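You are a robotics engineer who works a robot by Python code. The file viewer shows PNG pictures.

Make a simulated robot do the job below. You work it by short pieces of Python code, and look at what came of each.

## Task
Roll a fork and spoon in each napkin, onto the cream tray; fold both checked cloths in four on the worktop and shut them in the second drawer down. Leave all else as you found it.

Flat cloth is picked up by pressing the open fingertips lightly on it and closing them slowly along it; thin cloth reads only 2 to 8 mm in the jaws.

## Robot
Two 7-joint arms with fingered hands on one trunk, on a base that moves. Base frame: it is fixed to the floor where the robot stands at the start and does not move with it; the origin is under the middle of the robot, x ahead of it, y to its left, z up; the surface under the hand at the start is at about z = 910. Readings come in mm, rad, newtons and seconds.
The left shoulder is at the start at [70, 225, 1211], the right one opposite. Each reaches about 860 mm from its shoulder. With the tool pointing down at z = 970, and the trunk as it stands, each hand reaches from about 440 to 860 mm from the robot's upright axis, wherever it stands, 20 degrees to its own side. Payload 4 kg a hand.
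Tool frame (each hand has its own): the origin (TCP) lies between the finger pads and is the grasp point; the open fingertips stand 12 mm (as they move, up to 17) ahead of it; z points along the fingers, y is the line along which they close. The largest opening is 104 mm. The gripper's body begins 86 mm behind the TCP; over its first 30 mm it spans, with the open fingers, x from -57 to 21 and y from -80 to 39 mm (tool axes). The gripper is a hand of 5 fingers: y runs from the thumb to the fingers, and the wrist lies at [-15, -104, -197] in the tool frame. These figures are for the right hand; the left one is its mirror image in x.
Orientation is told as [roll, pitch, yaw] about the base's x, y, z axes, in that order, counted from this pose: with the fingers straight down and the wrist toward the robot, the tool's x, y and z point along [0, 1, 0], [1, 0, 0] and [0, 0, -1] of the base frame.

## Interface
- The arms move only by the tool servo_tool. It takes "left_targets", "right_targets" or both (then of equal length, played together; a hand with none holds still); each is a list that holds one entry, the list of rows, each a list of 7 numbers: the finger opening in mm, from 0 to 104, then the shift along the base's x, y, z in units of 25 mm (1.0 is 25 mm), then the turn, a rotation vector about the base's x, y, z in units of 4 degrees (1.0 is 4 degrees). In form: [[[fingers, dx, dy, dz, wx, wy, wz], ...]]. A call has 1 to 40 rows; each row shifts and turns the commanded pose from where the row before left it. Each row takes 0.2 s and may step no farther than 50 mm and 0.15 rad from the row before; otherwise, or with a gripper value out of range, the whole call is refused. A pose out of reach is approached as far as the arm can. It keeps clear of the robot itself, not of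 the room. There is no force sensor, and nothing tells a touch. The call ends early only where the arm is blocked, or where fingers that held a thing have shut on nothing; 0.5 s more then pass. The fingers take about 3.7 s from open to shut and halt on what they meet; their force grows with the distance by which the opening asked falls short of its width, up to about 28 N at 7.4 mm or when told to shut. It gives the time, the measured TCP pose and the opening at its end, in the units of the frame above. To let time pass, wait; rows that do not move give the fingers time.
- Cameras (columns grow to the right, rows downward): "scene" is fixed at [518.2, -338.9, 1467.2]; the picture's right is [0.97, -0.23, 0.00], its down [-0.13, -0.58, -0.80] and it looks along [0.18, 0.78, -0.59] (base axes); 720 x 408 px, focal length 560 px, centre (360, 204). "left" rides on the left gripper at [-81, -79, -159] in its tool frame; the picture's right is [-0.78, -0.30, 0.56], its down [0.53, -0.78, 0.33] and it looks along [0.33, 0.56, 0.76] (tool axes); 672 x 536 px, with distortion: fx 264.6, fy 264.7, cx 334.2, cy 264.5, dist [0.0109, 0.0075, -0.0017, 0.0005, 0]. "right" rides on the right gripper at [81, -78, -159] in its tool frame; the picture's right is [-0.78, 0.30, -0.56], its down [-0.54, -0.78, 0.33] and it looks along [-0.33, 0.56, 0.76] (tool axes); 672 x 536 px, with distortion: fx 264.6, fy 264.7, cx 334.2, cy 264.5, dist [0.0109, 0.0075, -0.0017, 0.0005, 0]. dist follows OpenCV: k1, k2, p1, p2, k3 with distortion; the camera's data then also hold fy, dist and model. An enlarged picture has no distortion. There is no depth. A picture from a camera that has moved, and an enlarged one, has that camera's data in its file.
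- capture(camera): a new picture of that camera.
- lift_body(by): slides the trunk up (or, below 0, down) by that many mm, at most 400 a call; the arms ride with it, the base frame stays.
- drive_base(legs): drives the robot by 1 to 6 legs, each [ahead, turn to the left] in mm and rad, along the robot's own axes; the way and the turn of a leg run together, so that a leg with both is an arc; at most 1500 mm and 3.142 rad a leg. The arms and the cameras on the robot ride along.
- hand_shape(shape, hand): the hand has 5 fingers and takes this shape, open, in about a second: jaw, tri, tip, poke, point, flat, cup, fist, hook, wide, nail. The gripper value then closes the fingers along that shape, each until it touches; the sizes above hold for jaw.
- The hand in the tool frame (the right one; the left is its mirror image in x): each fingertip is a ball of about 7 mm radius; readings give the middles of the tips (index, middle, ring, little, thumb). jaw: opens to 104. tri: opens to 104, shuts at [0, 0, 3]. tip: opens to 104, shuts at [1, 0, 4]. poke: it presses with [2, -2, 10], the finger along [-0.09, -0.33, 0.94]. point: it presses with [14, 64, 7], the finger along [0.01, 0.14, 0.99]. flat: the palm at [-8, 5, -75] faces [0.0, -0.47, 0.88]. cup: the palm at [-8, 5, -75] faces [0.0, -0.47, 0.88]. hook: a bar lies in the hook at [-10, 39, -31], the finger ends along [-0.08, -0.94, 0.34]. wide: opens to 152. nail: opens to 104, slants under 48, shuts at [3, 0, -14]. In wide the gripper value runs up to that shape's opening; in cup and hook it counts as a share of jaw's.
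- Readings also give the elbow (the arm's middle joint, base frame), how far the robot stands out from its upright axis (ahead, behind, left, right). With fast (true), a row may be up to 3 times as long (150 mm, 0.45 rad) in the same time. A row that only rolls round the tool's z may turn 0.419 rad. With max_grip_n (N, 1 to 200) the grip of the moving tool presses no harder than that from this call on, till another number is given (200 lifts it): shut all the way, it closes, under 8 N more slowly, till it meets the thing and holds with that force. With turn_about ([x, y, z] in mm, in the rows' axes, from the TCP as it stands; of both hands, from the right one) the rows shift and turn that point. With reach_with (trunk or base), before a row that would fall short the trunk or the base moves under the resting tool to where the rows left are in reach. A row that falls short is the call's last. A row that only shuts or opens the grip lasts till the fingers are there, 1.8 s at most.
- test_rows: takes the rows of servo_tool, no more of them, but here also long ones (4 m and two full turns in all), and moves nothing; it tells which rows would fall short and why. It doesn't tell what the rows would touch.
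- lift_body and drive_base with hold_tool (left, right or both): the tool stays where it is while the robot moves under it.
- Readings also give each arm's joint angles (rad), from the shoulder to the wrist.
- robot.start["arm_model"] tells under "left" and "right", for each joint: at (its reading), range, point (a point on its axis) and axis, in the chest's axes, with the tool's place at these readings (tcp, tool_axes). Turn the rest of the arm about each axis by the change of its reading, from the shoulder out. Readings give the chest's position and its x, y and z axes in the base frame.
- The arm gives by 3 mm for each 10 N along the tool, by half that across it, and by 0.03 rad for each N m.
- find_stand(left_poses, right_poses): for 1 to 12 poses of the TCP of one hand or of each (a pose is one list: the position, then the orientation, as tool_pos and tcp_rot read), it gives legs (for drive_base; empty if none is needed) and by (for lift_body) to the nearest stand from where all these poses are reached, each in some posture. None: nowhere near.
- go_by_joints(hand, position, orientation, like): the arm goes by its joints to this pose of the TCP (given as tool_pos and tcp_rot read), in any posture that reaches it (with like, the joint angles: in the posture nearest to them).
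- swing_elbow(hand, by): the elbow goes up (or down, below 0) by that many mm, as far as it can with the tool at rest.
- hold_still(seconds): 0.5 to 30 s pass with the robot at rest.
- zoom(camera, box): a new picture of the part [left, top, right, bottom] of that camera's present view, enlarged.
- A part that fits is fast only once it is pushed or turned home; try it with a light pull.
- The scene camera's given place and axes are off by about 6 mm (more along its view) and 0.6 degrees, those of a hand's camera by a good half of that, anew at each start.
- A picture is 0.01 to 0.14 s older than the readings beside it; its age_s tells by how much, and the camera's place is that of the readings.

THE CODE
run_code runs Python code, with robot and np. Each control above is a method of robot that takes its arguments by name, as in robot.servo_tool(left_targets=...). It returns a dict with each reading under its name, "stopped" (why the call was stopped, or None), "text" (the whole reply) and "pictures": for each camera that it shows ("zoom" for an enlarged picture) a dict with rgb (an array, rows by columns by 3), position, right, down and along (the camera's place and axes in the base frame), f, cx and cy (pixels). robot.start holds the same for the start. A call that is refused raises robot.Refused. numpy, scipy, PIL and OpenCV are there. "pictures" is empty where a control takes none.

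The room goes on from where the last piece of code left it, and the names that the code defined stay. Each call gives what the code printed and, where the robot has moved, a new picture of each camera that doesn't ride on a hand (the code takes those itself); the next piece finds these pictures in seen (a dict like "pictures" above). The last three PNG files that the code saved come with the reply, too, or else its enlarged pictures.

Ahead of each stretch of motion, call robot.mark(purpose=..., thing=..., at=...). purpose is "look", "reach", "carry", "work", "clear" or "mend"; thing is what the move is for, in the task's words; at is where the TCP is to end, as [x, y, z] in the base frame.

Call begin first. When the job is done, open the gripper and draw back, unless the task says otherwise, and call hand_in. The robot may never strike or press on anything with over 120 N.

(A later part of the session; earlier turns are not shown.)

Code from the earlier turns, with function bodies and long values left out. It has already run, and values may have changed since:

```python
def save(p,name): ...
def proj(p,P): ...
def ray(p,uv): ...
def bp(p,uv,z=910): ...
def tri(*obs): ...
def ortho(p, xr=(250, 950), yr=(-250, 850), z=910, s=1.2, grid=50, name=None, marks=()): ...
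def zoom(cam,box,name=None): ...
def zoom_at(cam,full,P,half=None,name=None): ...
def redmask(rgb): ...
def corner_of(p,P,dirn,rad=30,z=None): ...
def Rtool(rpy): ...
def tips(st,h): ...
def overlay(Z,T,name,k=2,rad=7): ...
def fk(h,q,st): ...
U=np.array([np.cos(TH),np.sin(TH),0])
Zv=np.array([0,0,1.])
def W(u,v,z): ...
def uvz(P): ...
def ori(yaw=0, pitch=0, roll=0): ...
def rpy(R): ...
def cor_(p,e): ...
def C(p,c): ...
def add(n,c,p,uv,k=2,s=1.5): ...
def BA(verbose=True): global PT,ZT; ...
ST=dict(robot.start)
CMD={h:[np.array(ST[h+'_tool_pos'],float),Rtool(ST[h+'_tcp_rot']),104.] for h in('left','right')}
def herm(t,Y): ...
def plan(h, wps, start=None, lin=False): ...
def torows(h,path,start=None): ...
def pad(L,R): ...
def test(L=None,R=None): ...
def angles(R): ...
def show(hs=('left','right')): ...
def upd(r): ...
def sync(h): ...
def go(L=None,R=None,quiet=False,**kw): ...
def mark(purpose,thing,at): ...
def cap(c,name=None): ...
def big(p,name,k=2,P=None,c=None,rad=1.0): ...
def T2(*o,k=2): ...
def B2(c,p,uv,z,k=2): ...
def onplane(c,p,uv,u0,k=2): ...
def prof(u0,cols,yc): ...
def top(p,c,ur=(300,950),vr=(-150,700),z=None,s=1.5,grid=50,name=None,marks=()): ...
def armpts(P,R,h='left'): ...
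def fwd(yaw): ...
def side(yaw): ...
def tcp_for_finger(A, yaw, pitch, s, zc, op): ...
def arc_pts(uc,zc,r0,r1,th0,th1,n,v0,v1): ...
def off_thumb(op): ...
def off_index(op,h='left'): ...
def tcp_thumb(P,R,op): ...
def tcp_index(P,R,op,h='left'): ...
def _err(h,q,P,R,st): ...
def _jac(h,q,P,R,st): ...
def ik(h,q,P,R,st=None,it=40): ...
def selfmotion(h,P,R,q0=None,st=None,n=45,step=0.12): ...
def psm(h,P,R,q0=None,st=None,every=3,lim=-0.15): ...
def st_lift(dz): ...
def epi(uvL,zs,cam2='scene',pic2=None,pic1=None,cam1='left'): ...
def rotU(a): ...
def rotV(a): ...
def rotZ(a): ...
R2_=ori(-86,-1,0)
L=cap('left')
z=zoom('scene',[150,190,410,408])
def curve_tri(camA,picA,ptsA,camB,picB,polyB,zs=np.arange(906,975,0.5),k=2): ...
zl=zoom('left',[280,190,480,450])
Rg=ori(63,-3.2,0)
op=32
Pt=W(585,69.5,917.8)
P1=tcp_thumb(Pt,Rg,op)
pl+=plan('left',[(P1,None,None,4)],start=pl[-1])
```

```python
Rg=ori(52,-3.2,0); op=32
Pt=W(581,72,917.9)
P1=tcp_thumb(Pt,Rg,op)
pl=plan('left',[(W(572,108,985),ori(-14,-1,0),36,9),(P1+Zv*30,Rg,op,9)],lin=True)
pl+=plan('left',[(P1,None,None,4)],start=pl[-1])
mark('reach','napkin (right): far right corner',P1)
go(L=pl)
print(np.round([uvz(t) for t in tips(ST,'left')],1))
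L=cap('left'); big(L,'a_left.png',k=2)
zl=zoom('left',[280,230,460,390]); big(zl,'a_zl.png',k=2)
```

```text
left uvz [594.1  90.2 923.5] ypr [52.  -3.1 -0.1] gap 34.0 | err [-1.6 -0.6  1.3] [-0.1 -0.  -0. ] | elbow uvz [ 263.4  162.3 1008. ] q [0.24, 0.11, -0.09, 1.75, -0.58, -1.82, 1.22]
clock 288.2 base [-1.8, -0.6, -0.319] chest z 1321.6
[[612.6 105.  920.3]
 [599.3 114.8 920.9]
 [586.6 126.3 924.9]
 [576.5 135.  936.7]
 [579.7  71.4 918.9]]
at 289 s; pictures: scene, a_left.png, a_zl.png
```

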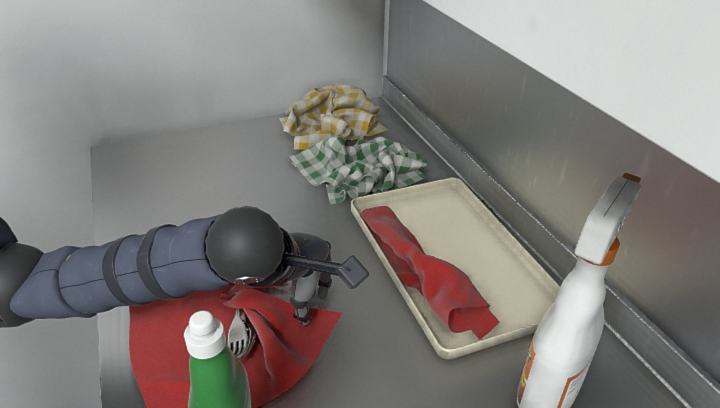

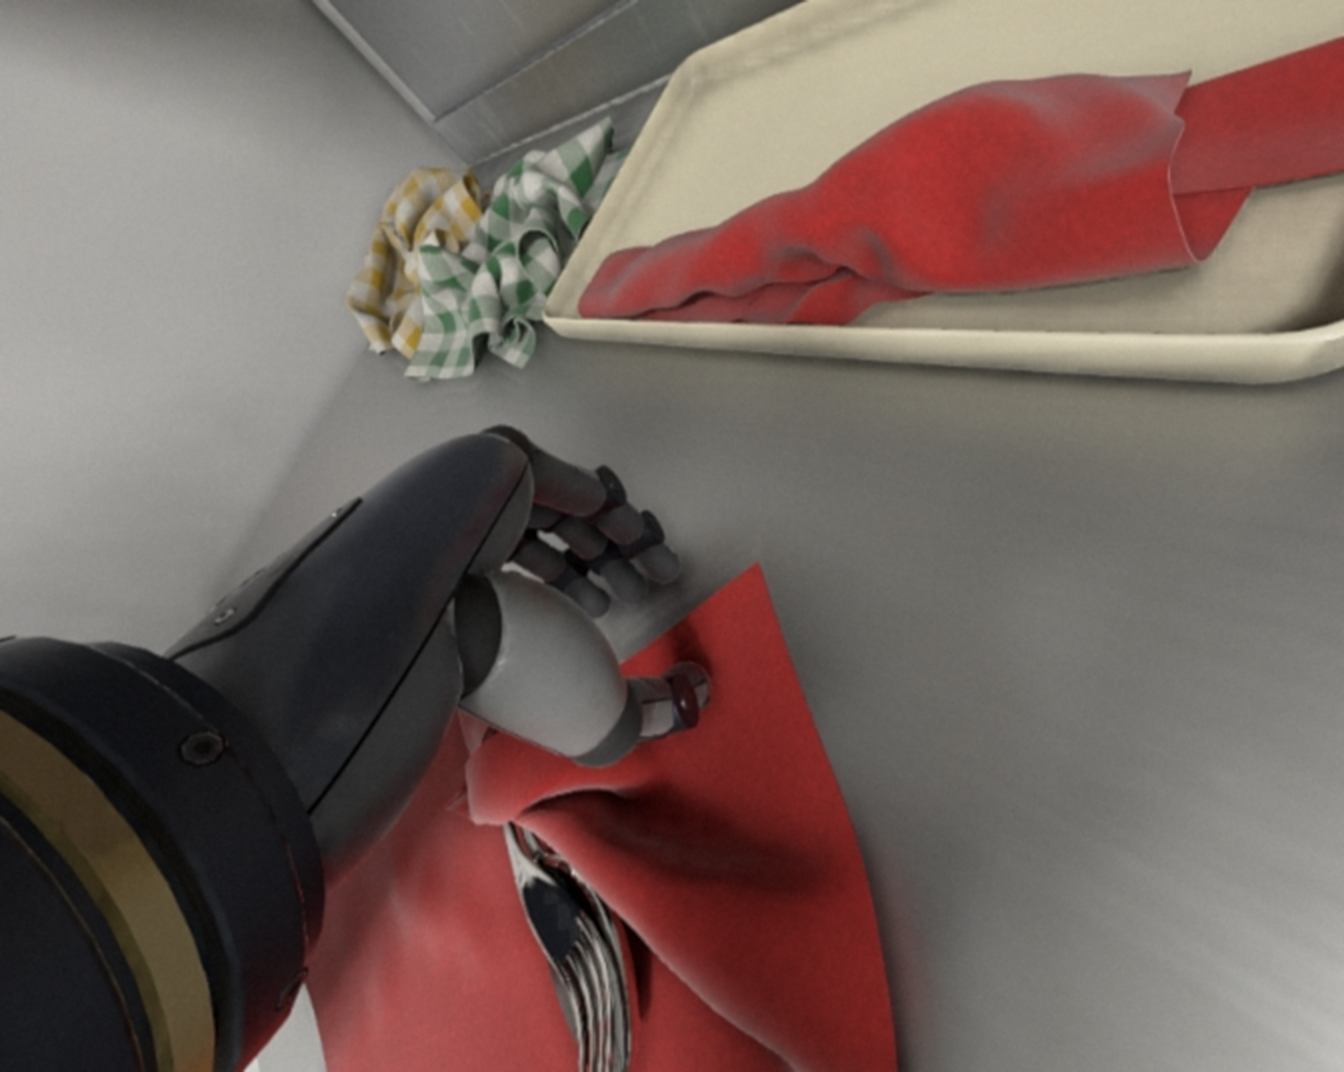

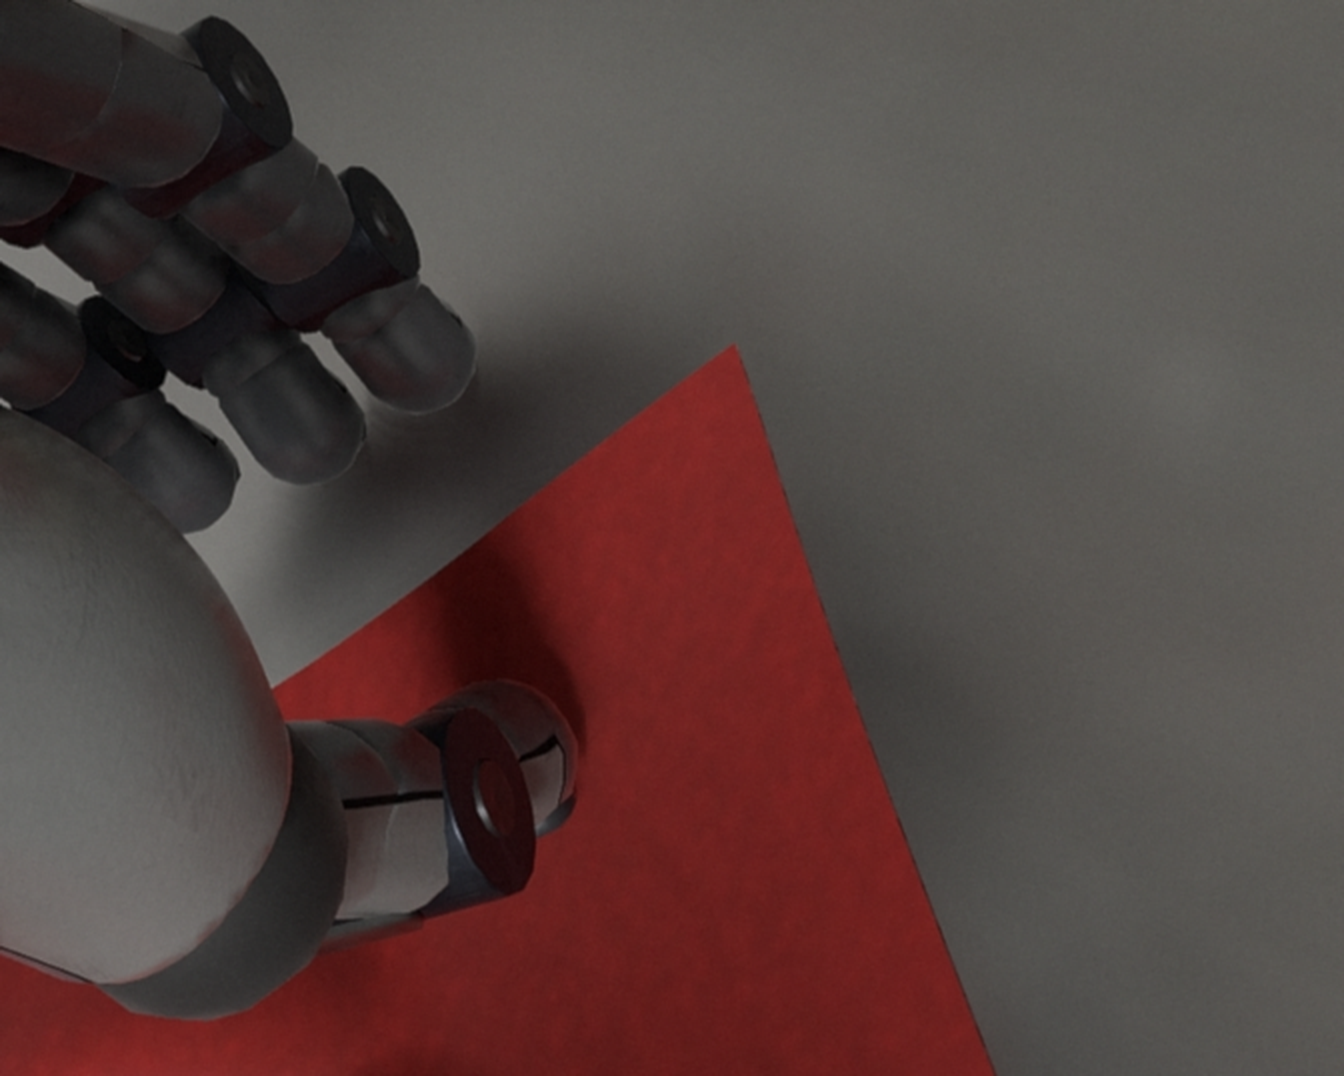

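```python
for p in [(760,562),(720,591),(690,612),(655,637),(622,661)]:
    print(p,[np.round(B2('left',L,p,zz),0)[:2].tolist() for zz in (911,914,917,920)])
z=zoom('scene',[260,270,370,350]); big(z,'a_z.png',k=2)
```

```text
(760, 562) [[630.0, 72.0], [630.0, 71.0], [629.0, 69.0], [629.0, 67.0]]
(720, 591) [[614.0, 83.0], [614.0, 81.0], [614.0, 79.0], [614.0, 77.0]]
(690, 612) [[602.0, 91.0], [602.0, 89.0], [602.0, 86.0], [602.0, 84.0]]
(655, 637) [[587.0, 101.0], [587.0, 98.0], [587.0, 96.0], [588.0, 94.0]]
(622, 661) [[572.0, 110.0], [572.0, 108.0], [573.0, 105.0], [574.0, 103.0]]
at 289 s; pictures: a_z.png
```

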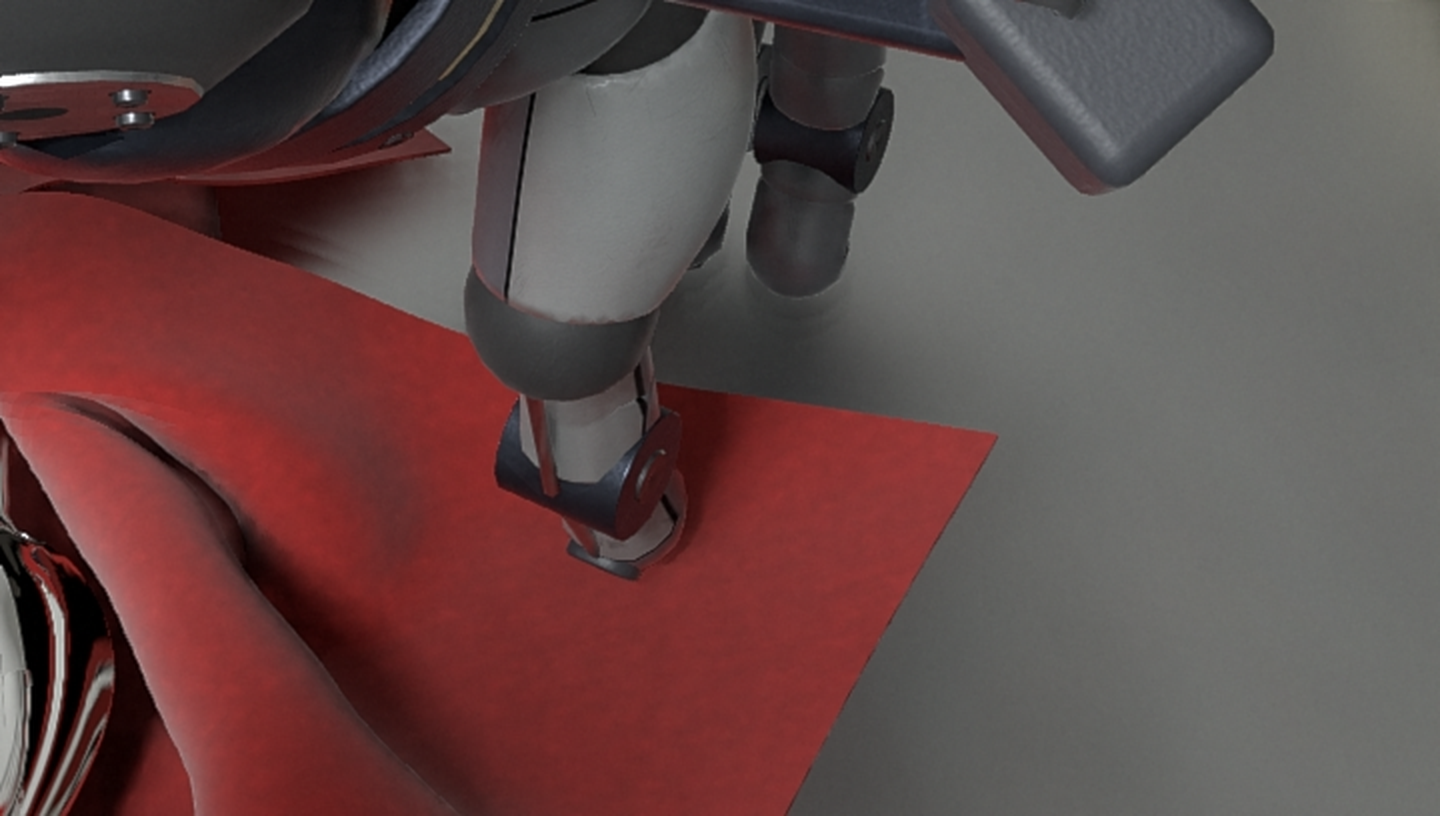

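```python
Rg=ori(52,-1.6,0); Pt=W(581,72,917.5)
pl=[(tcp_thumb(Pt,Rg,33),Rg,33)]*2
for o,dz in ((28,0),(23,0),(18,0.3),(13,1.2)):
    pl.append((tcp_thumb(Pt+Zv*dz,Rg,o),Rg,o))
Pe=tcp_thumb(Pt+Zv*2.2,Rg,6)
pl+=[(Pe,Rg,6),(Pe+Zv*1,Rg,0),(Pe+Zv*1,Rg,0)]
go(L=pl,max_grip_n=12)
print(np.round([uvz(t) for t in tips(ST,'left')],1))
zl=zoom('left',[280,230,460,390]); big(zl,'a_zl.png',k=2)
z=zoom('scene',[240,260,370,360]); big(z,'a_z.png',k=2)
```

```text
left uvz [586.5  80.3 924.1] ypr [51.9 -1.5 -0.1] gap 0.0 | err [-1.2 -0.3  0.1] [-0.2 -0.  -0.1] | elbow uvz [ 259.6  155.7 1006.9] q [0.24, 0.09, -0.09, 1.77, -0.58, -1.84, 1.22]
clock 291.2 base [-1.8, -0.6, -0.319] chest z 1321.5
[[596.9  83.7 919.9]
 [579.8  89.8 919.8]
 [565.1  98.5 923. ]
 [554.2 108.  936. ]
 [583.4  75.9 921.2]]
at 292 s; pictures: scene, a_zl.png, a_z.png
```

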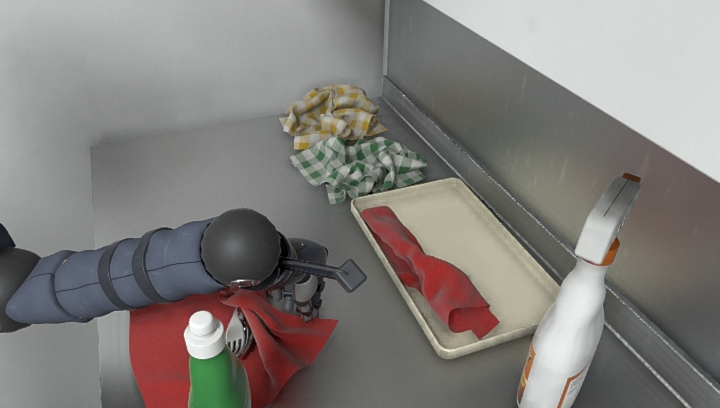

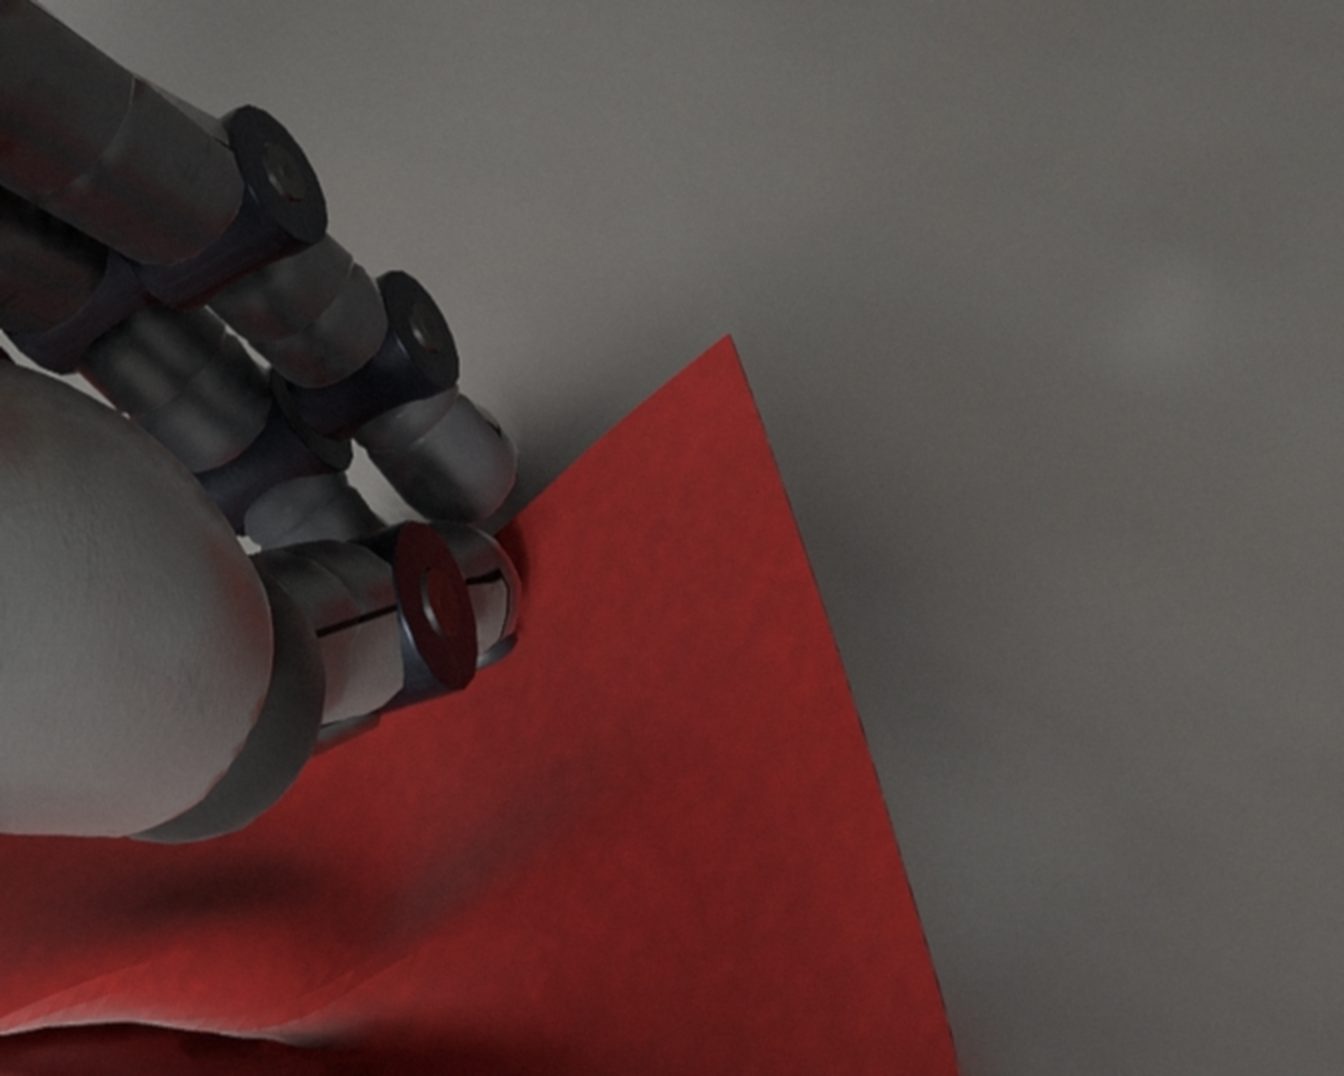

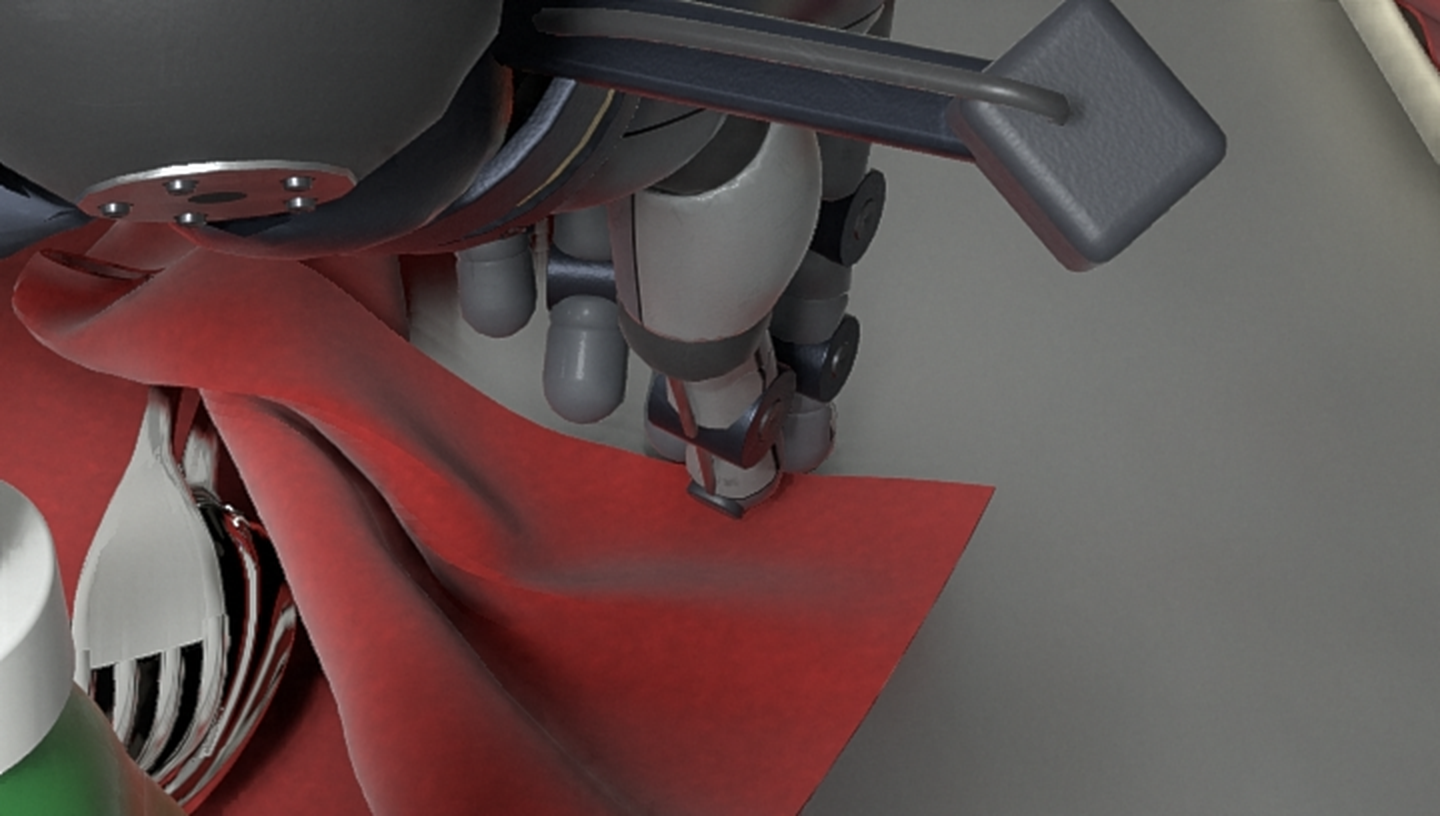

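```python
L=cap('left'); big(L,'a_left.png',k=2)
print('corner',T2(('left',zl,(731,335)),('scene',z,(993,487))))
for p in [(520,575),(700,575),(900,595)]: print('ridge',[np.round(B2('scene',z,p,zz),0).tolist() for zz in (914,920)])
for p in [(560,432),(680,464),(850,476),(470,390),(400,340)]: print('edge',[np.round(B2('scene',z,p,zz),0).tolist() for zz in (914,920,928)])
for p in [(900,660),(800,815)]: print('side edge',[np.round(B2('scene',z,p,zz),0).tolist() for zz in (912,920)])
_=curve_tri('left',zl,[(790,490),(850,680),(900,860),(950,1040)],'scene',z,[(993,487),(950,570),(900,660),(850,740),(800,815)])
```

```text
corner (array([621.7,  62.5, 914.2]), array([0.7, 0.7]))
ridge [[547.0, 72.0, 914.0], [546.0, 67.0, 920.0]]
ridge [[573.0, 62.0, 914.0], [572.0, 57.0, 920.0]]
ridge [[601.0, 48.0, 914.0], [599.0, 43.0, 920.0]]
edge [[560.0, 98.0, 914.0], [559.0, 93.0, 920.0], [558.0, 86.0, 928.0]]
edge [[576.0, 85.0, 914.0], [575.0, 80.0, 920.0], [573.0, 73.0, 928.0]]
edge [[601.0, 73.0, 914.0], [599.0, 68.0, 920.0], [597.0, 61.0, 928.0]]
edge [[549.0, 112.0, 914.0], [548.0, 107.0, 920.0], [547.0, 99.0, 928.0]]
edge [[541.0, 127.0, 914.0], [540.0, 121.0, 920.0], [539.0, 114.0, 928.0]]
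side edge [[597.0, 37.0, 912.0], [595.0, 31.0, 920.0]]
side edge [[574.0, 15.0, 912.0], [573.0, 9.0, 920.0]]
(790, 490) [608.4  36.3 937. ] res 0.1
(850, 680) [595.4  32.1 918. ] res 0.4
(900, 860) [582.5  23.6 910.5] res 0.3
(950, 1040) [572.4  10.6 918.5] res 5.2
at 293 s; pictures: a_left.png
```

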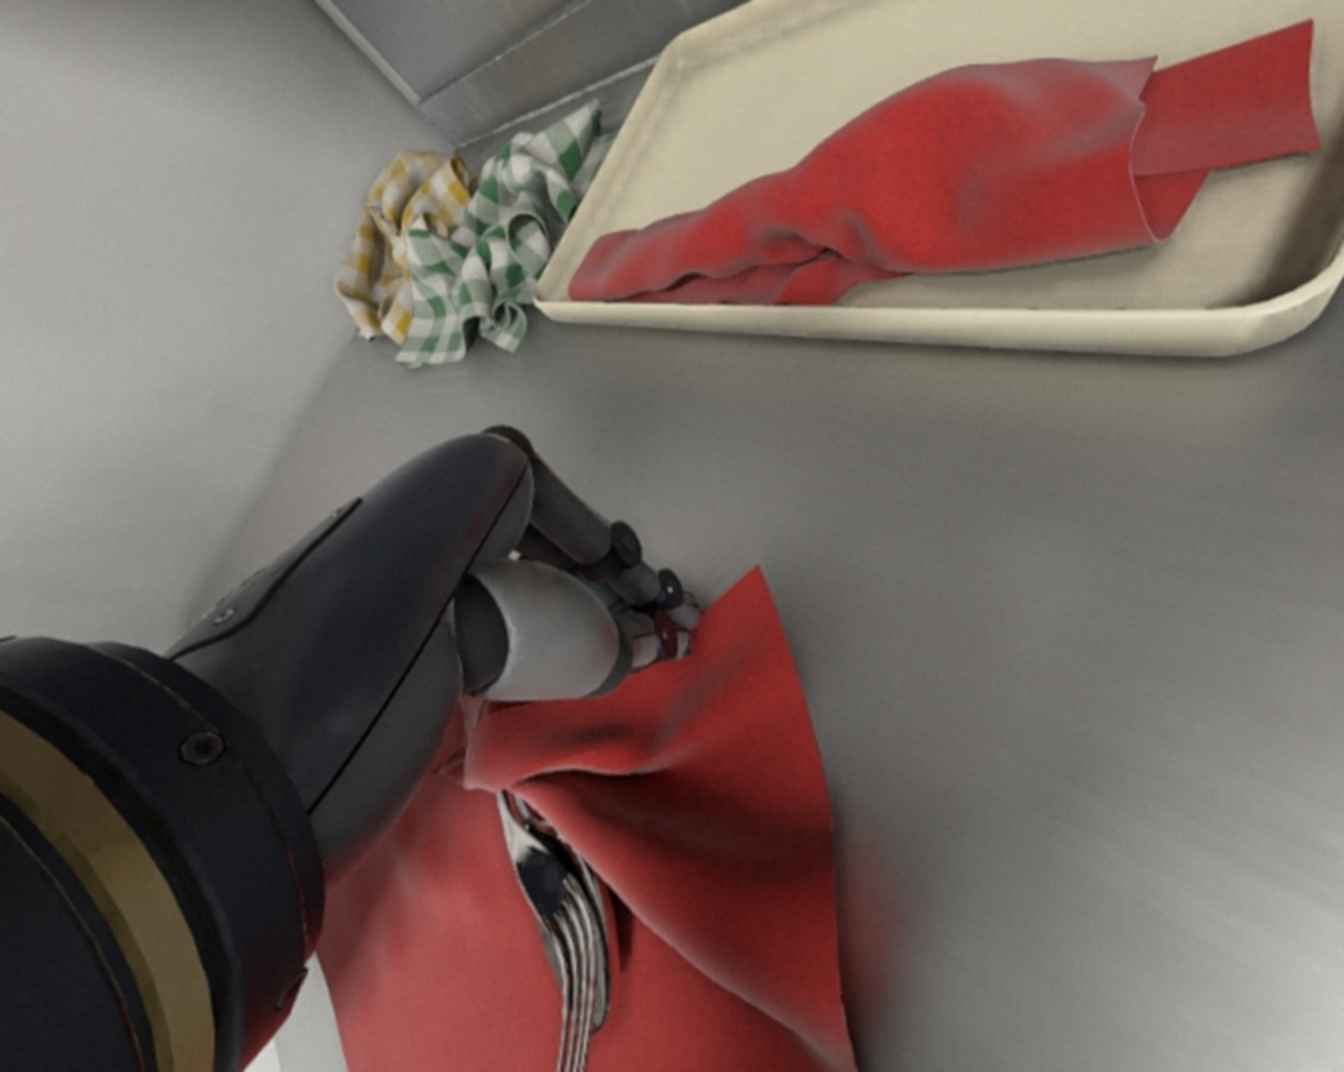

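```python
Rg=ori(56,-1.9,0); op=38
Pt=W(561,51,916.6)
P1=tcp_thumb(Pt,Rg,op); print(uvz(P1+Rg@off_index(op)),armpts(P1,Rg,'left'))
mark('mend','napkin (right): far right corner, pinch anew',P1)
pl=plan('left',[(W(586,82,938),None,16,3),(P1+Zv*16+fwd(56)*3,Rg,op,5),(P1,None,op,4)])
go(L=pl)
print(np.round([uvz(t) for t in tips(ST,'left')],1))
zl=zoom('left',[280,230,460,390]); big(zl,'a_zl.png',k=2)
z=zoom('scene',[240,260,370,360]); big(z,'a_z.png',k=2)
```

```text
[595.6  91.6 917.3] {'wrist': array([ 501.8,   -9.9, 1113.9]), 'cam': array([ 596.6,  -41. , 1076.8])}
left uvz [575.1  73.3 923.4] ypr [56.  -2.  -0.2] gap 35.9 | err [-0.9  0.   2.9] [ 0.  -0.2 -0. ] | elbow uvz [ 256.6  148.  1007. ] q [0.24, 0.06, -0.12, 1.76, -0.63, -1.89, 1.29]
clock 295.7 base [-1.8, -0.6, -0.319] chest z 1321.9
[[595.3  91.3 920. ]
 [580.6 101.7 920.4]
 [566.3 110.4 923.5]
 [556.2 121.4 936. ]
 [561.2  52.2 918.9]]
at 296 s; pictures: scene, a_zl.png, a_z.png
```

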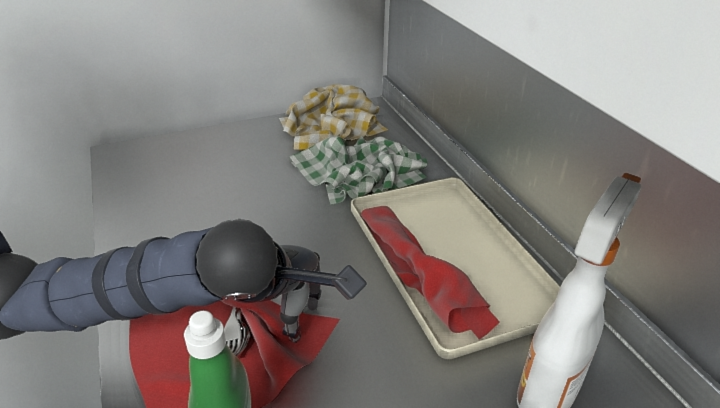

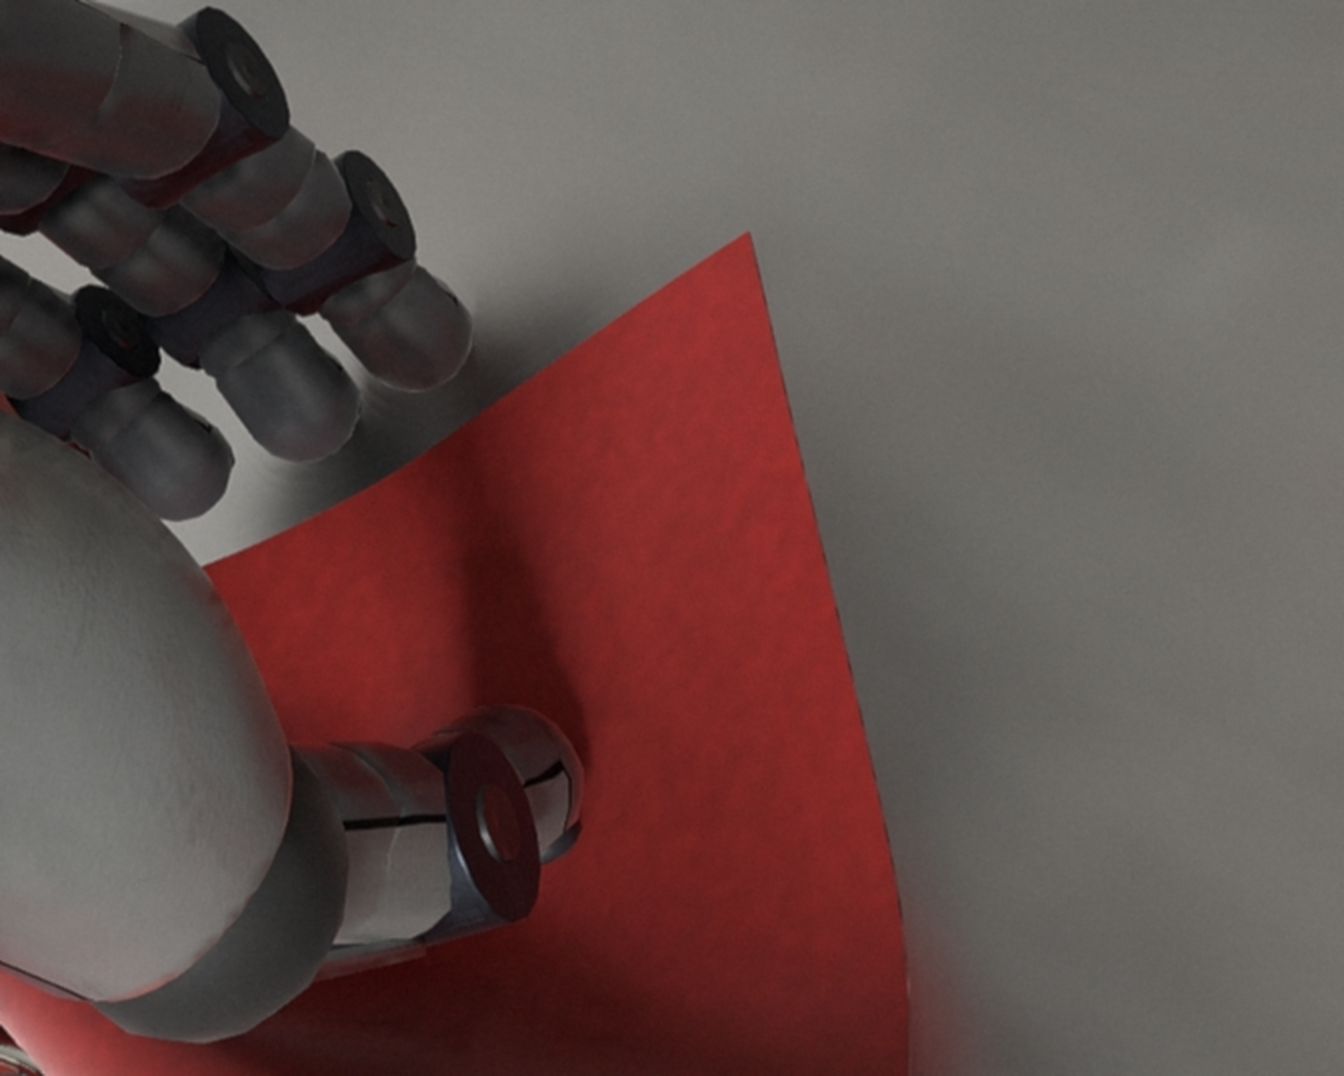

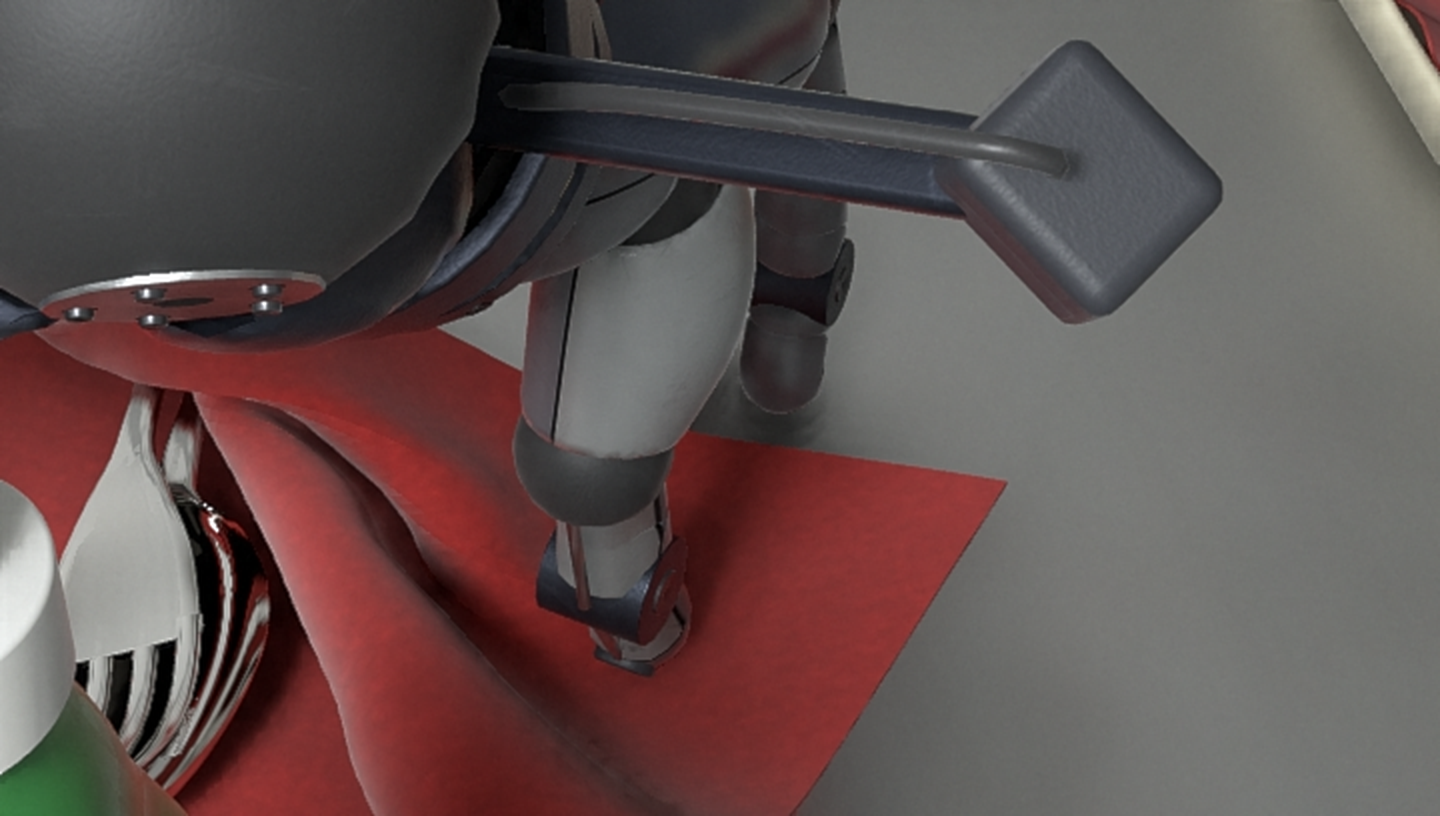

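```python
Rg=ori(56,-0.2,0); Pt=W(561,51,917.0)
pl=[(tcp_thumb(Pt,Rg,37),Rg,37)]*2
for o,dz in ((32,0),(27,0),(22,0),(17,0),(12,0),(7,0.2)):
    pl.append((tcp_thumb(Pt+Zv*dz,Rg,o),Rg,o))
Pe=tcp_thumb(Pt+Zv*1.0,Rg,4)
pl+=[(Pe,Rg,0),(Pe,Rg,0),(Pe+Zv*3,Rg,0),(Pe+Zv*5,Rg,0)]
go(L=pl,max_grip_n=12)
print(np.round([uvz(t) for t in tips(ST,'left')],1))
zl=zoom('left',[280,230,460,390]); z=zoom('scene',[240,260,370,360]); big(zl,'a_zl.png',k=2); big(z,'a_z.png',k=2)
```

```text
left uvz [565.6  59.3 927. ] ypr [56.  -0.3 -0.1] gap 1.2 | err [-1. -0.  1.] [ 0.  -0.1 -0. ] | elbow uvz [ 253.3  138.3 1007. ] q [0.25, 0.03, -0.13, 1.78, -0.63, -1.92, 1.28]
clock 299.9 base [-1.8, -0.6, -0.319] chest z 1321.8
[[575.2  61.2 923.2]
 [560.1  71.  923.2]
 [544.6  77.2 926.2]
 [533.4  86.6 938.1]
 [561.1  52.8 923.5]]
at 300 s; pictures: scene, a_zl.png, a_z.png
```

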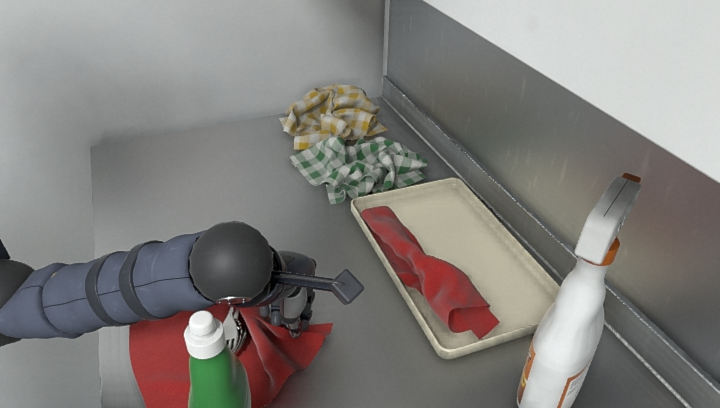

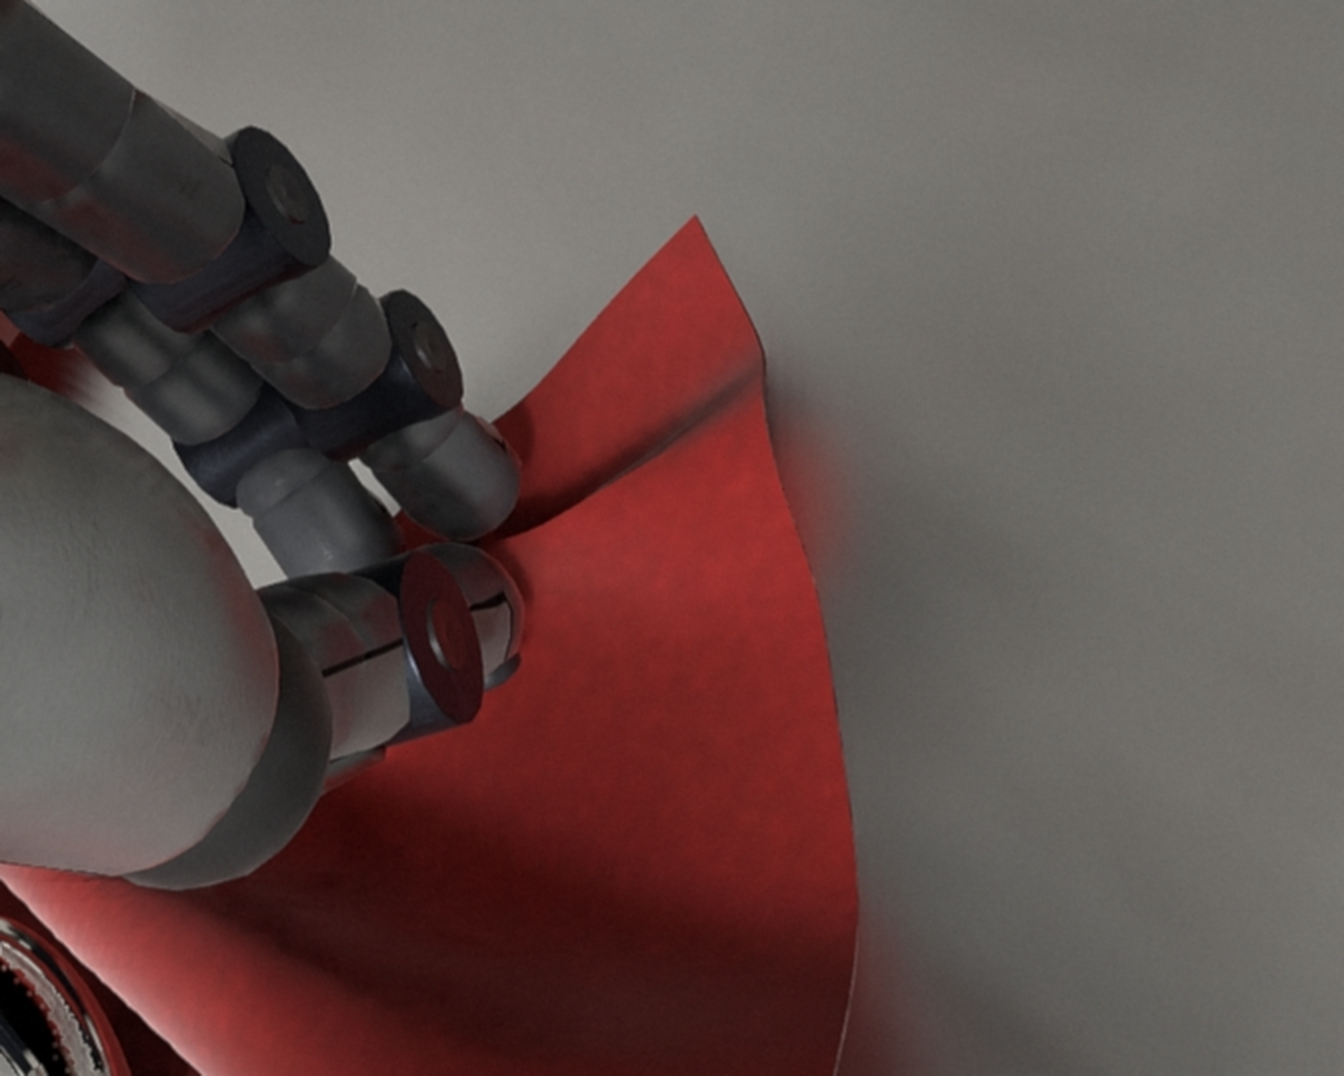

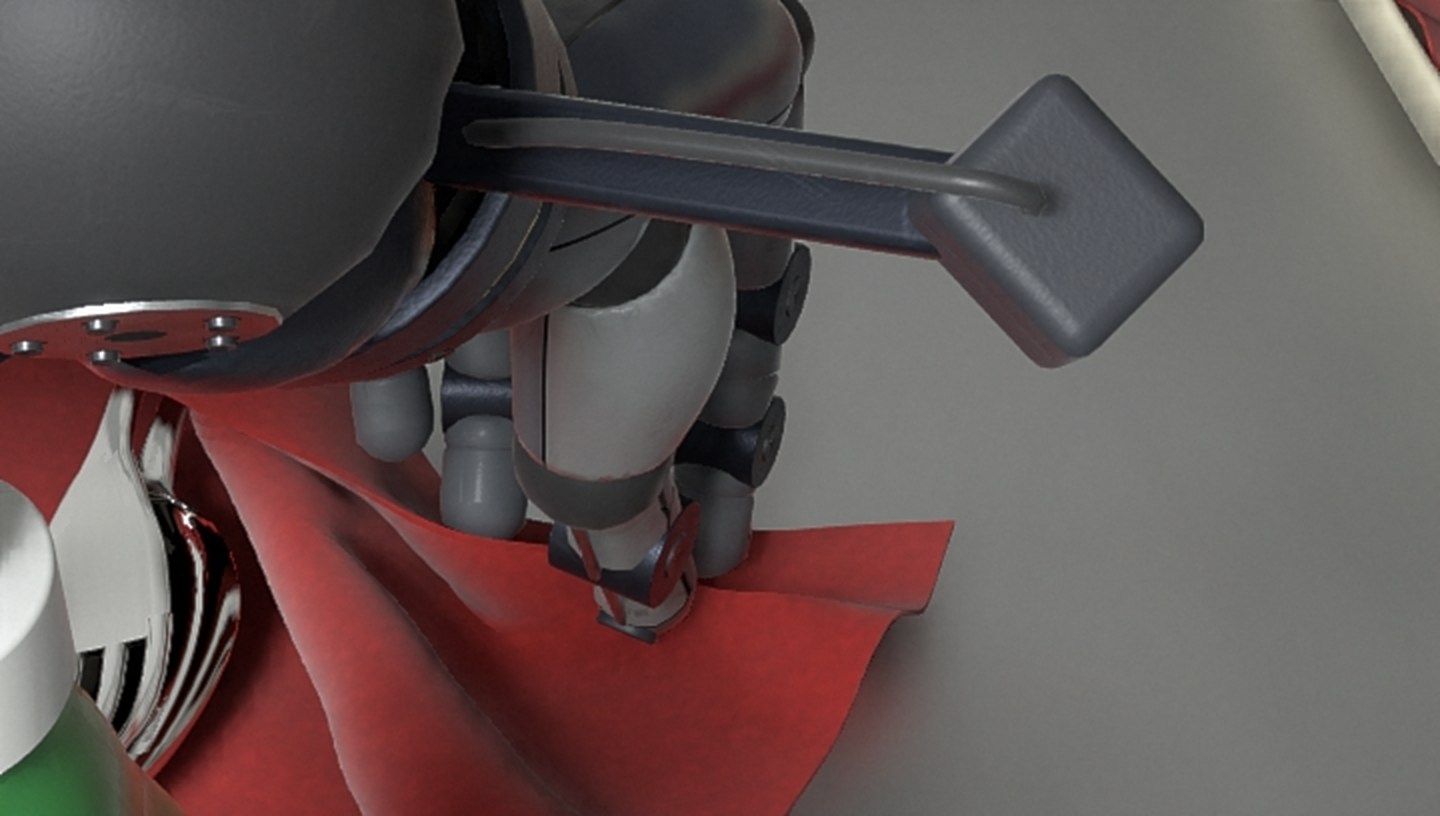

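```python
P0=CMD['left'][0]
pl=plan('left',[(P0+Zv*12-U*2,None,0,3)],lin=True)
go(L=pl)
print(np.round([uvz(t) for t in tips(ST,'left')],1))
zl=zoom('left',[280,230,460,390]); z=zoom('scene',[240,260,370,360]); big(zl,'a_zl.png',k=2); big(z,'a_z.png',k=2)
```

```text
left uvz [563.6  59.6 938.7] ypr [56.  -0.3 -0.1] gap 0.0 | err [-1.   0.3  0.7] [ 0.  -0.1 -0. ] | elbow uvz [ 256.2  137.  1008. ] q [0.26, 0.03, -0.13, 1.81, -0.64, -1.95, 1.26]
clock 303.0 base [-1.8, -0.6, -0.319] chest z 1321.8
[[567.6  59.8 934.9]
 [556.1  66.4 933.3]
 [540.5  74.4 939. ]
 [530.1  84.4 950.5]
 [560.1  57.8 934.3]]
at 303 s; pictures: scene, a_zl.png, a_z.png
```

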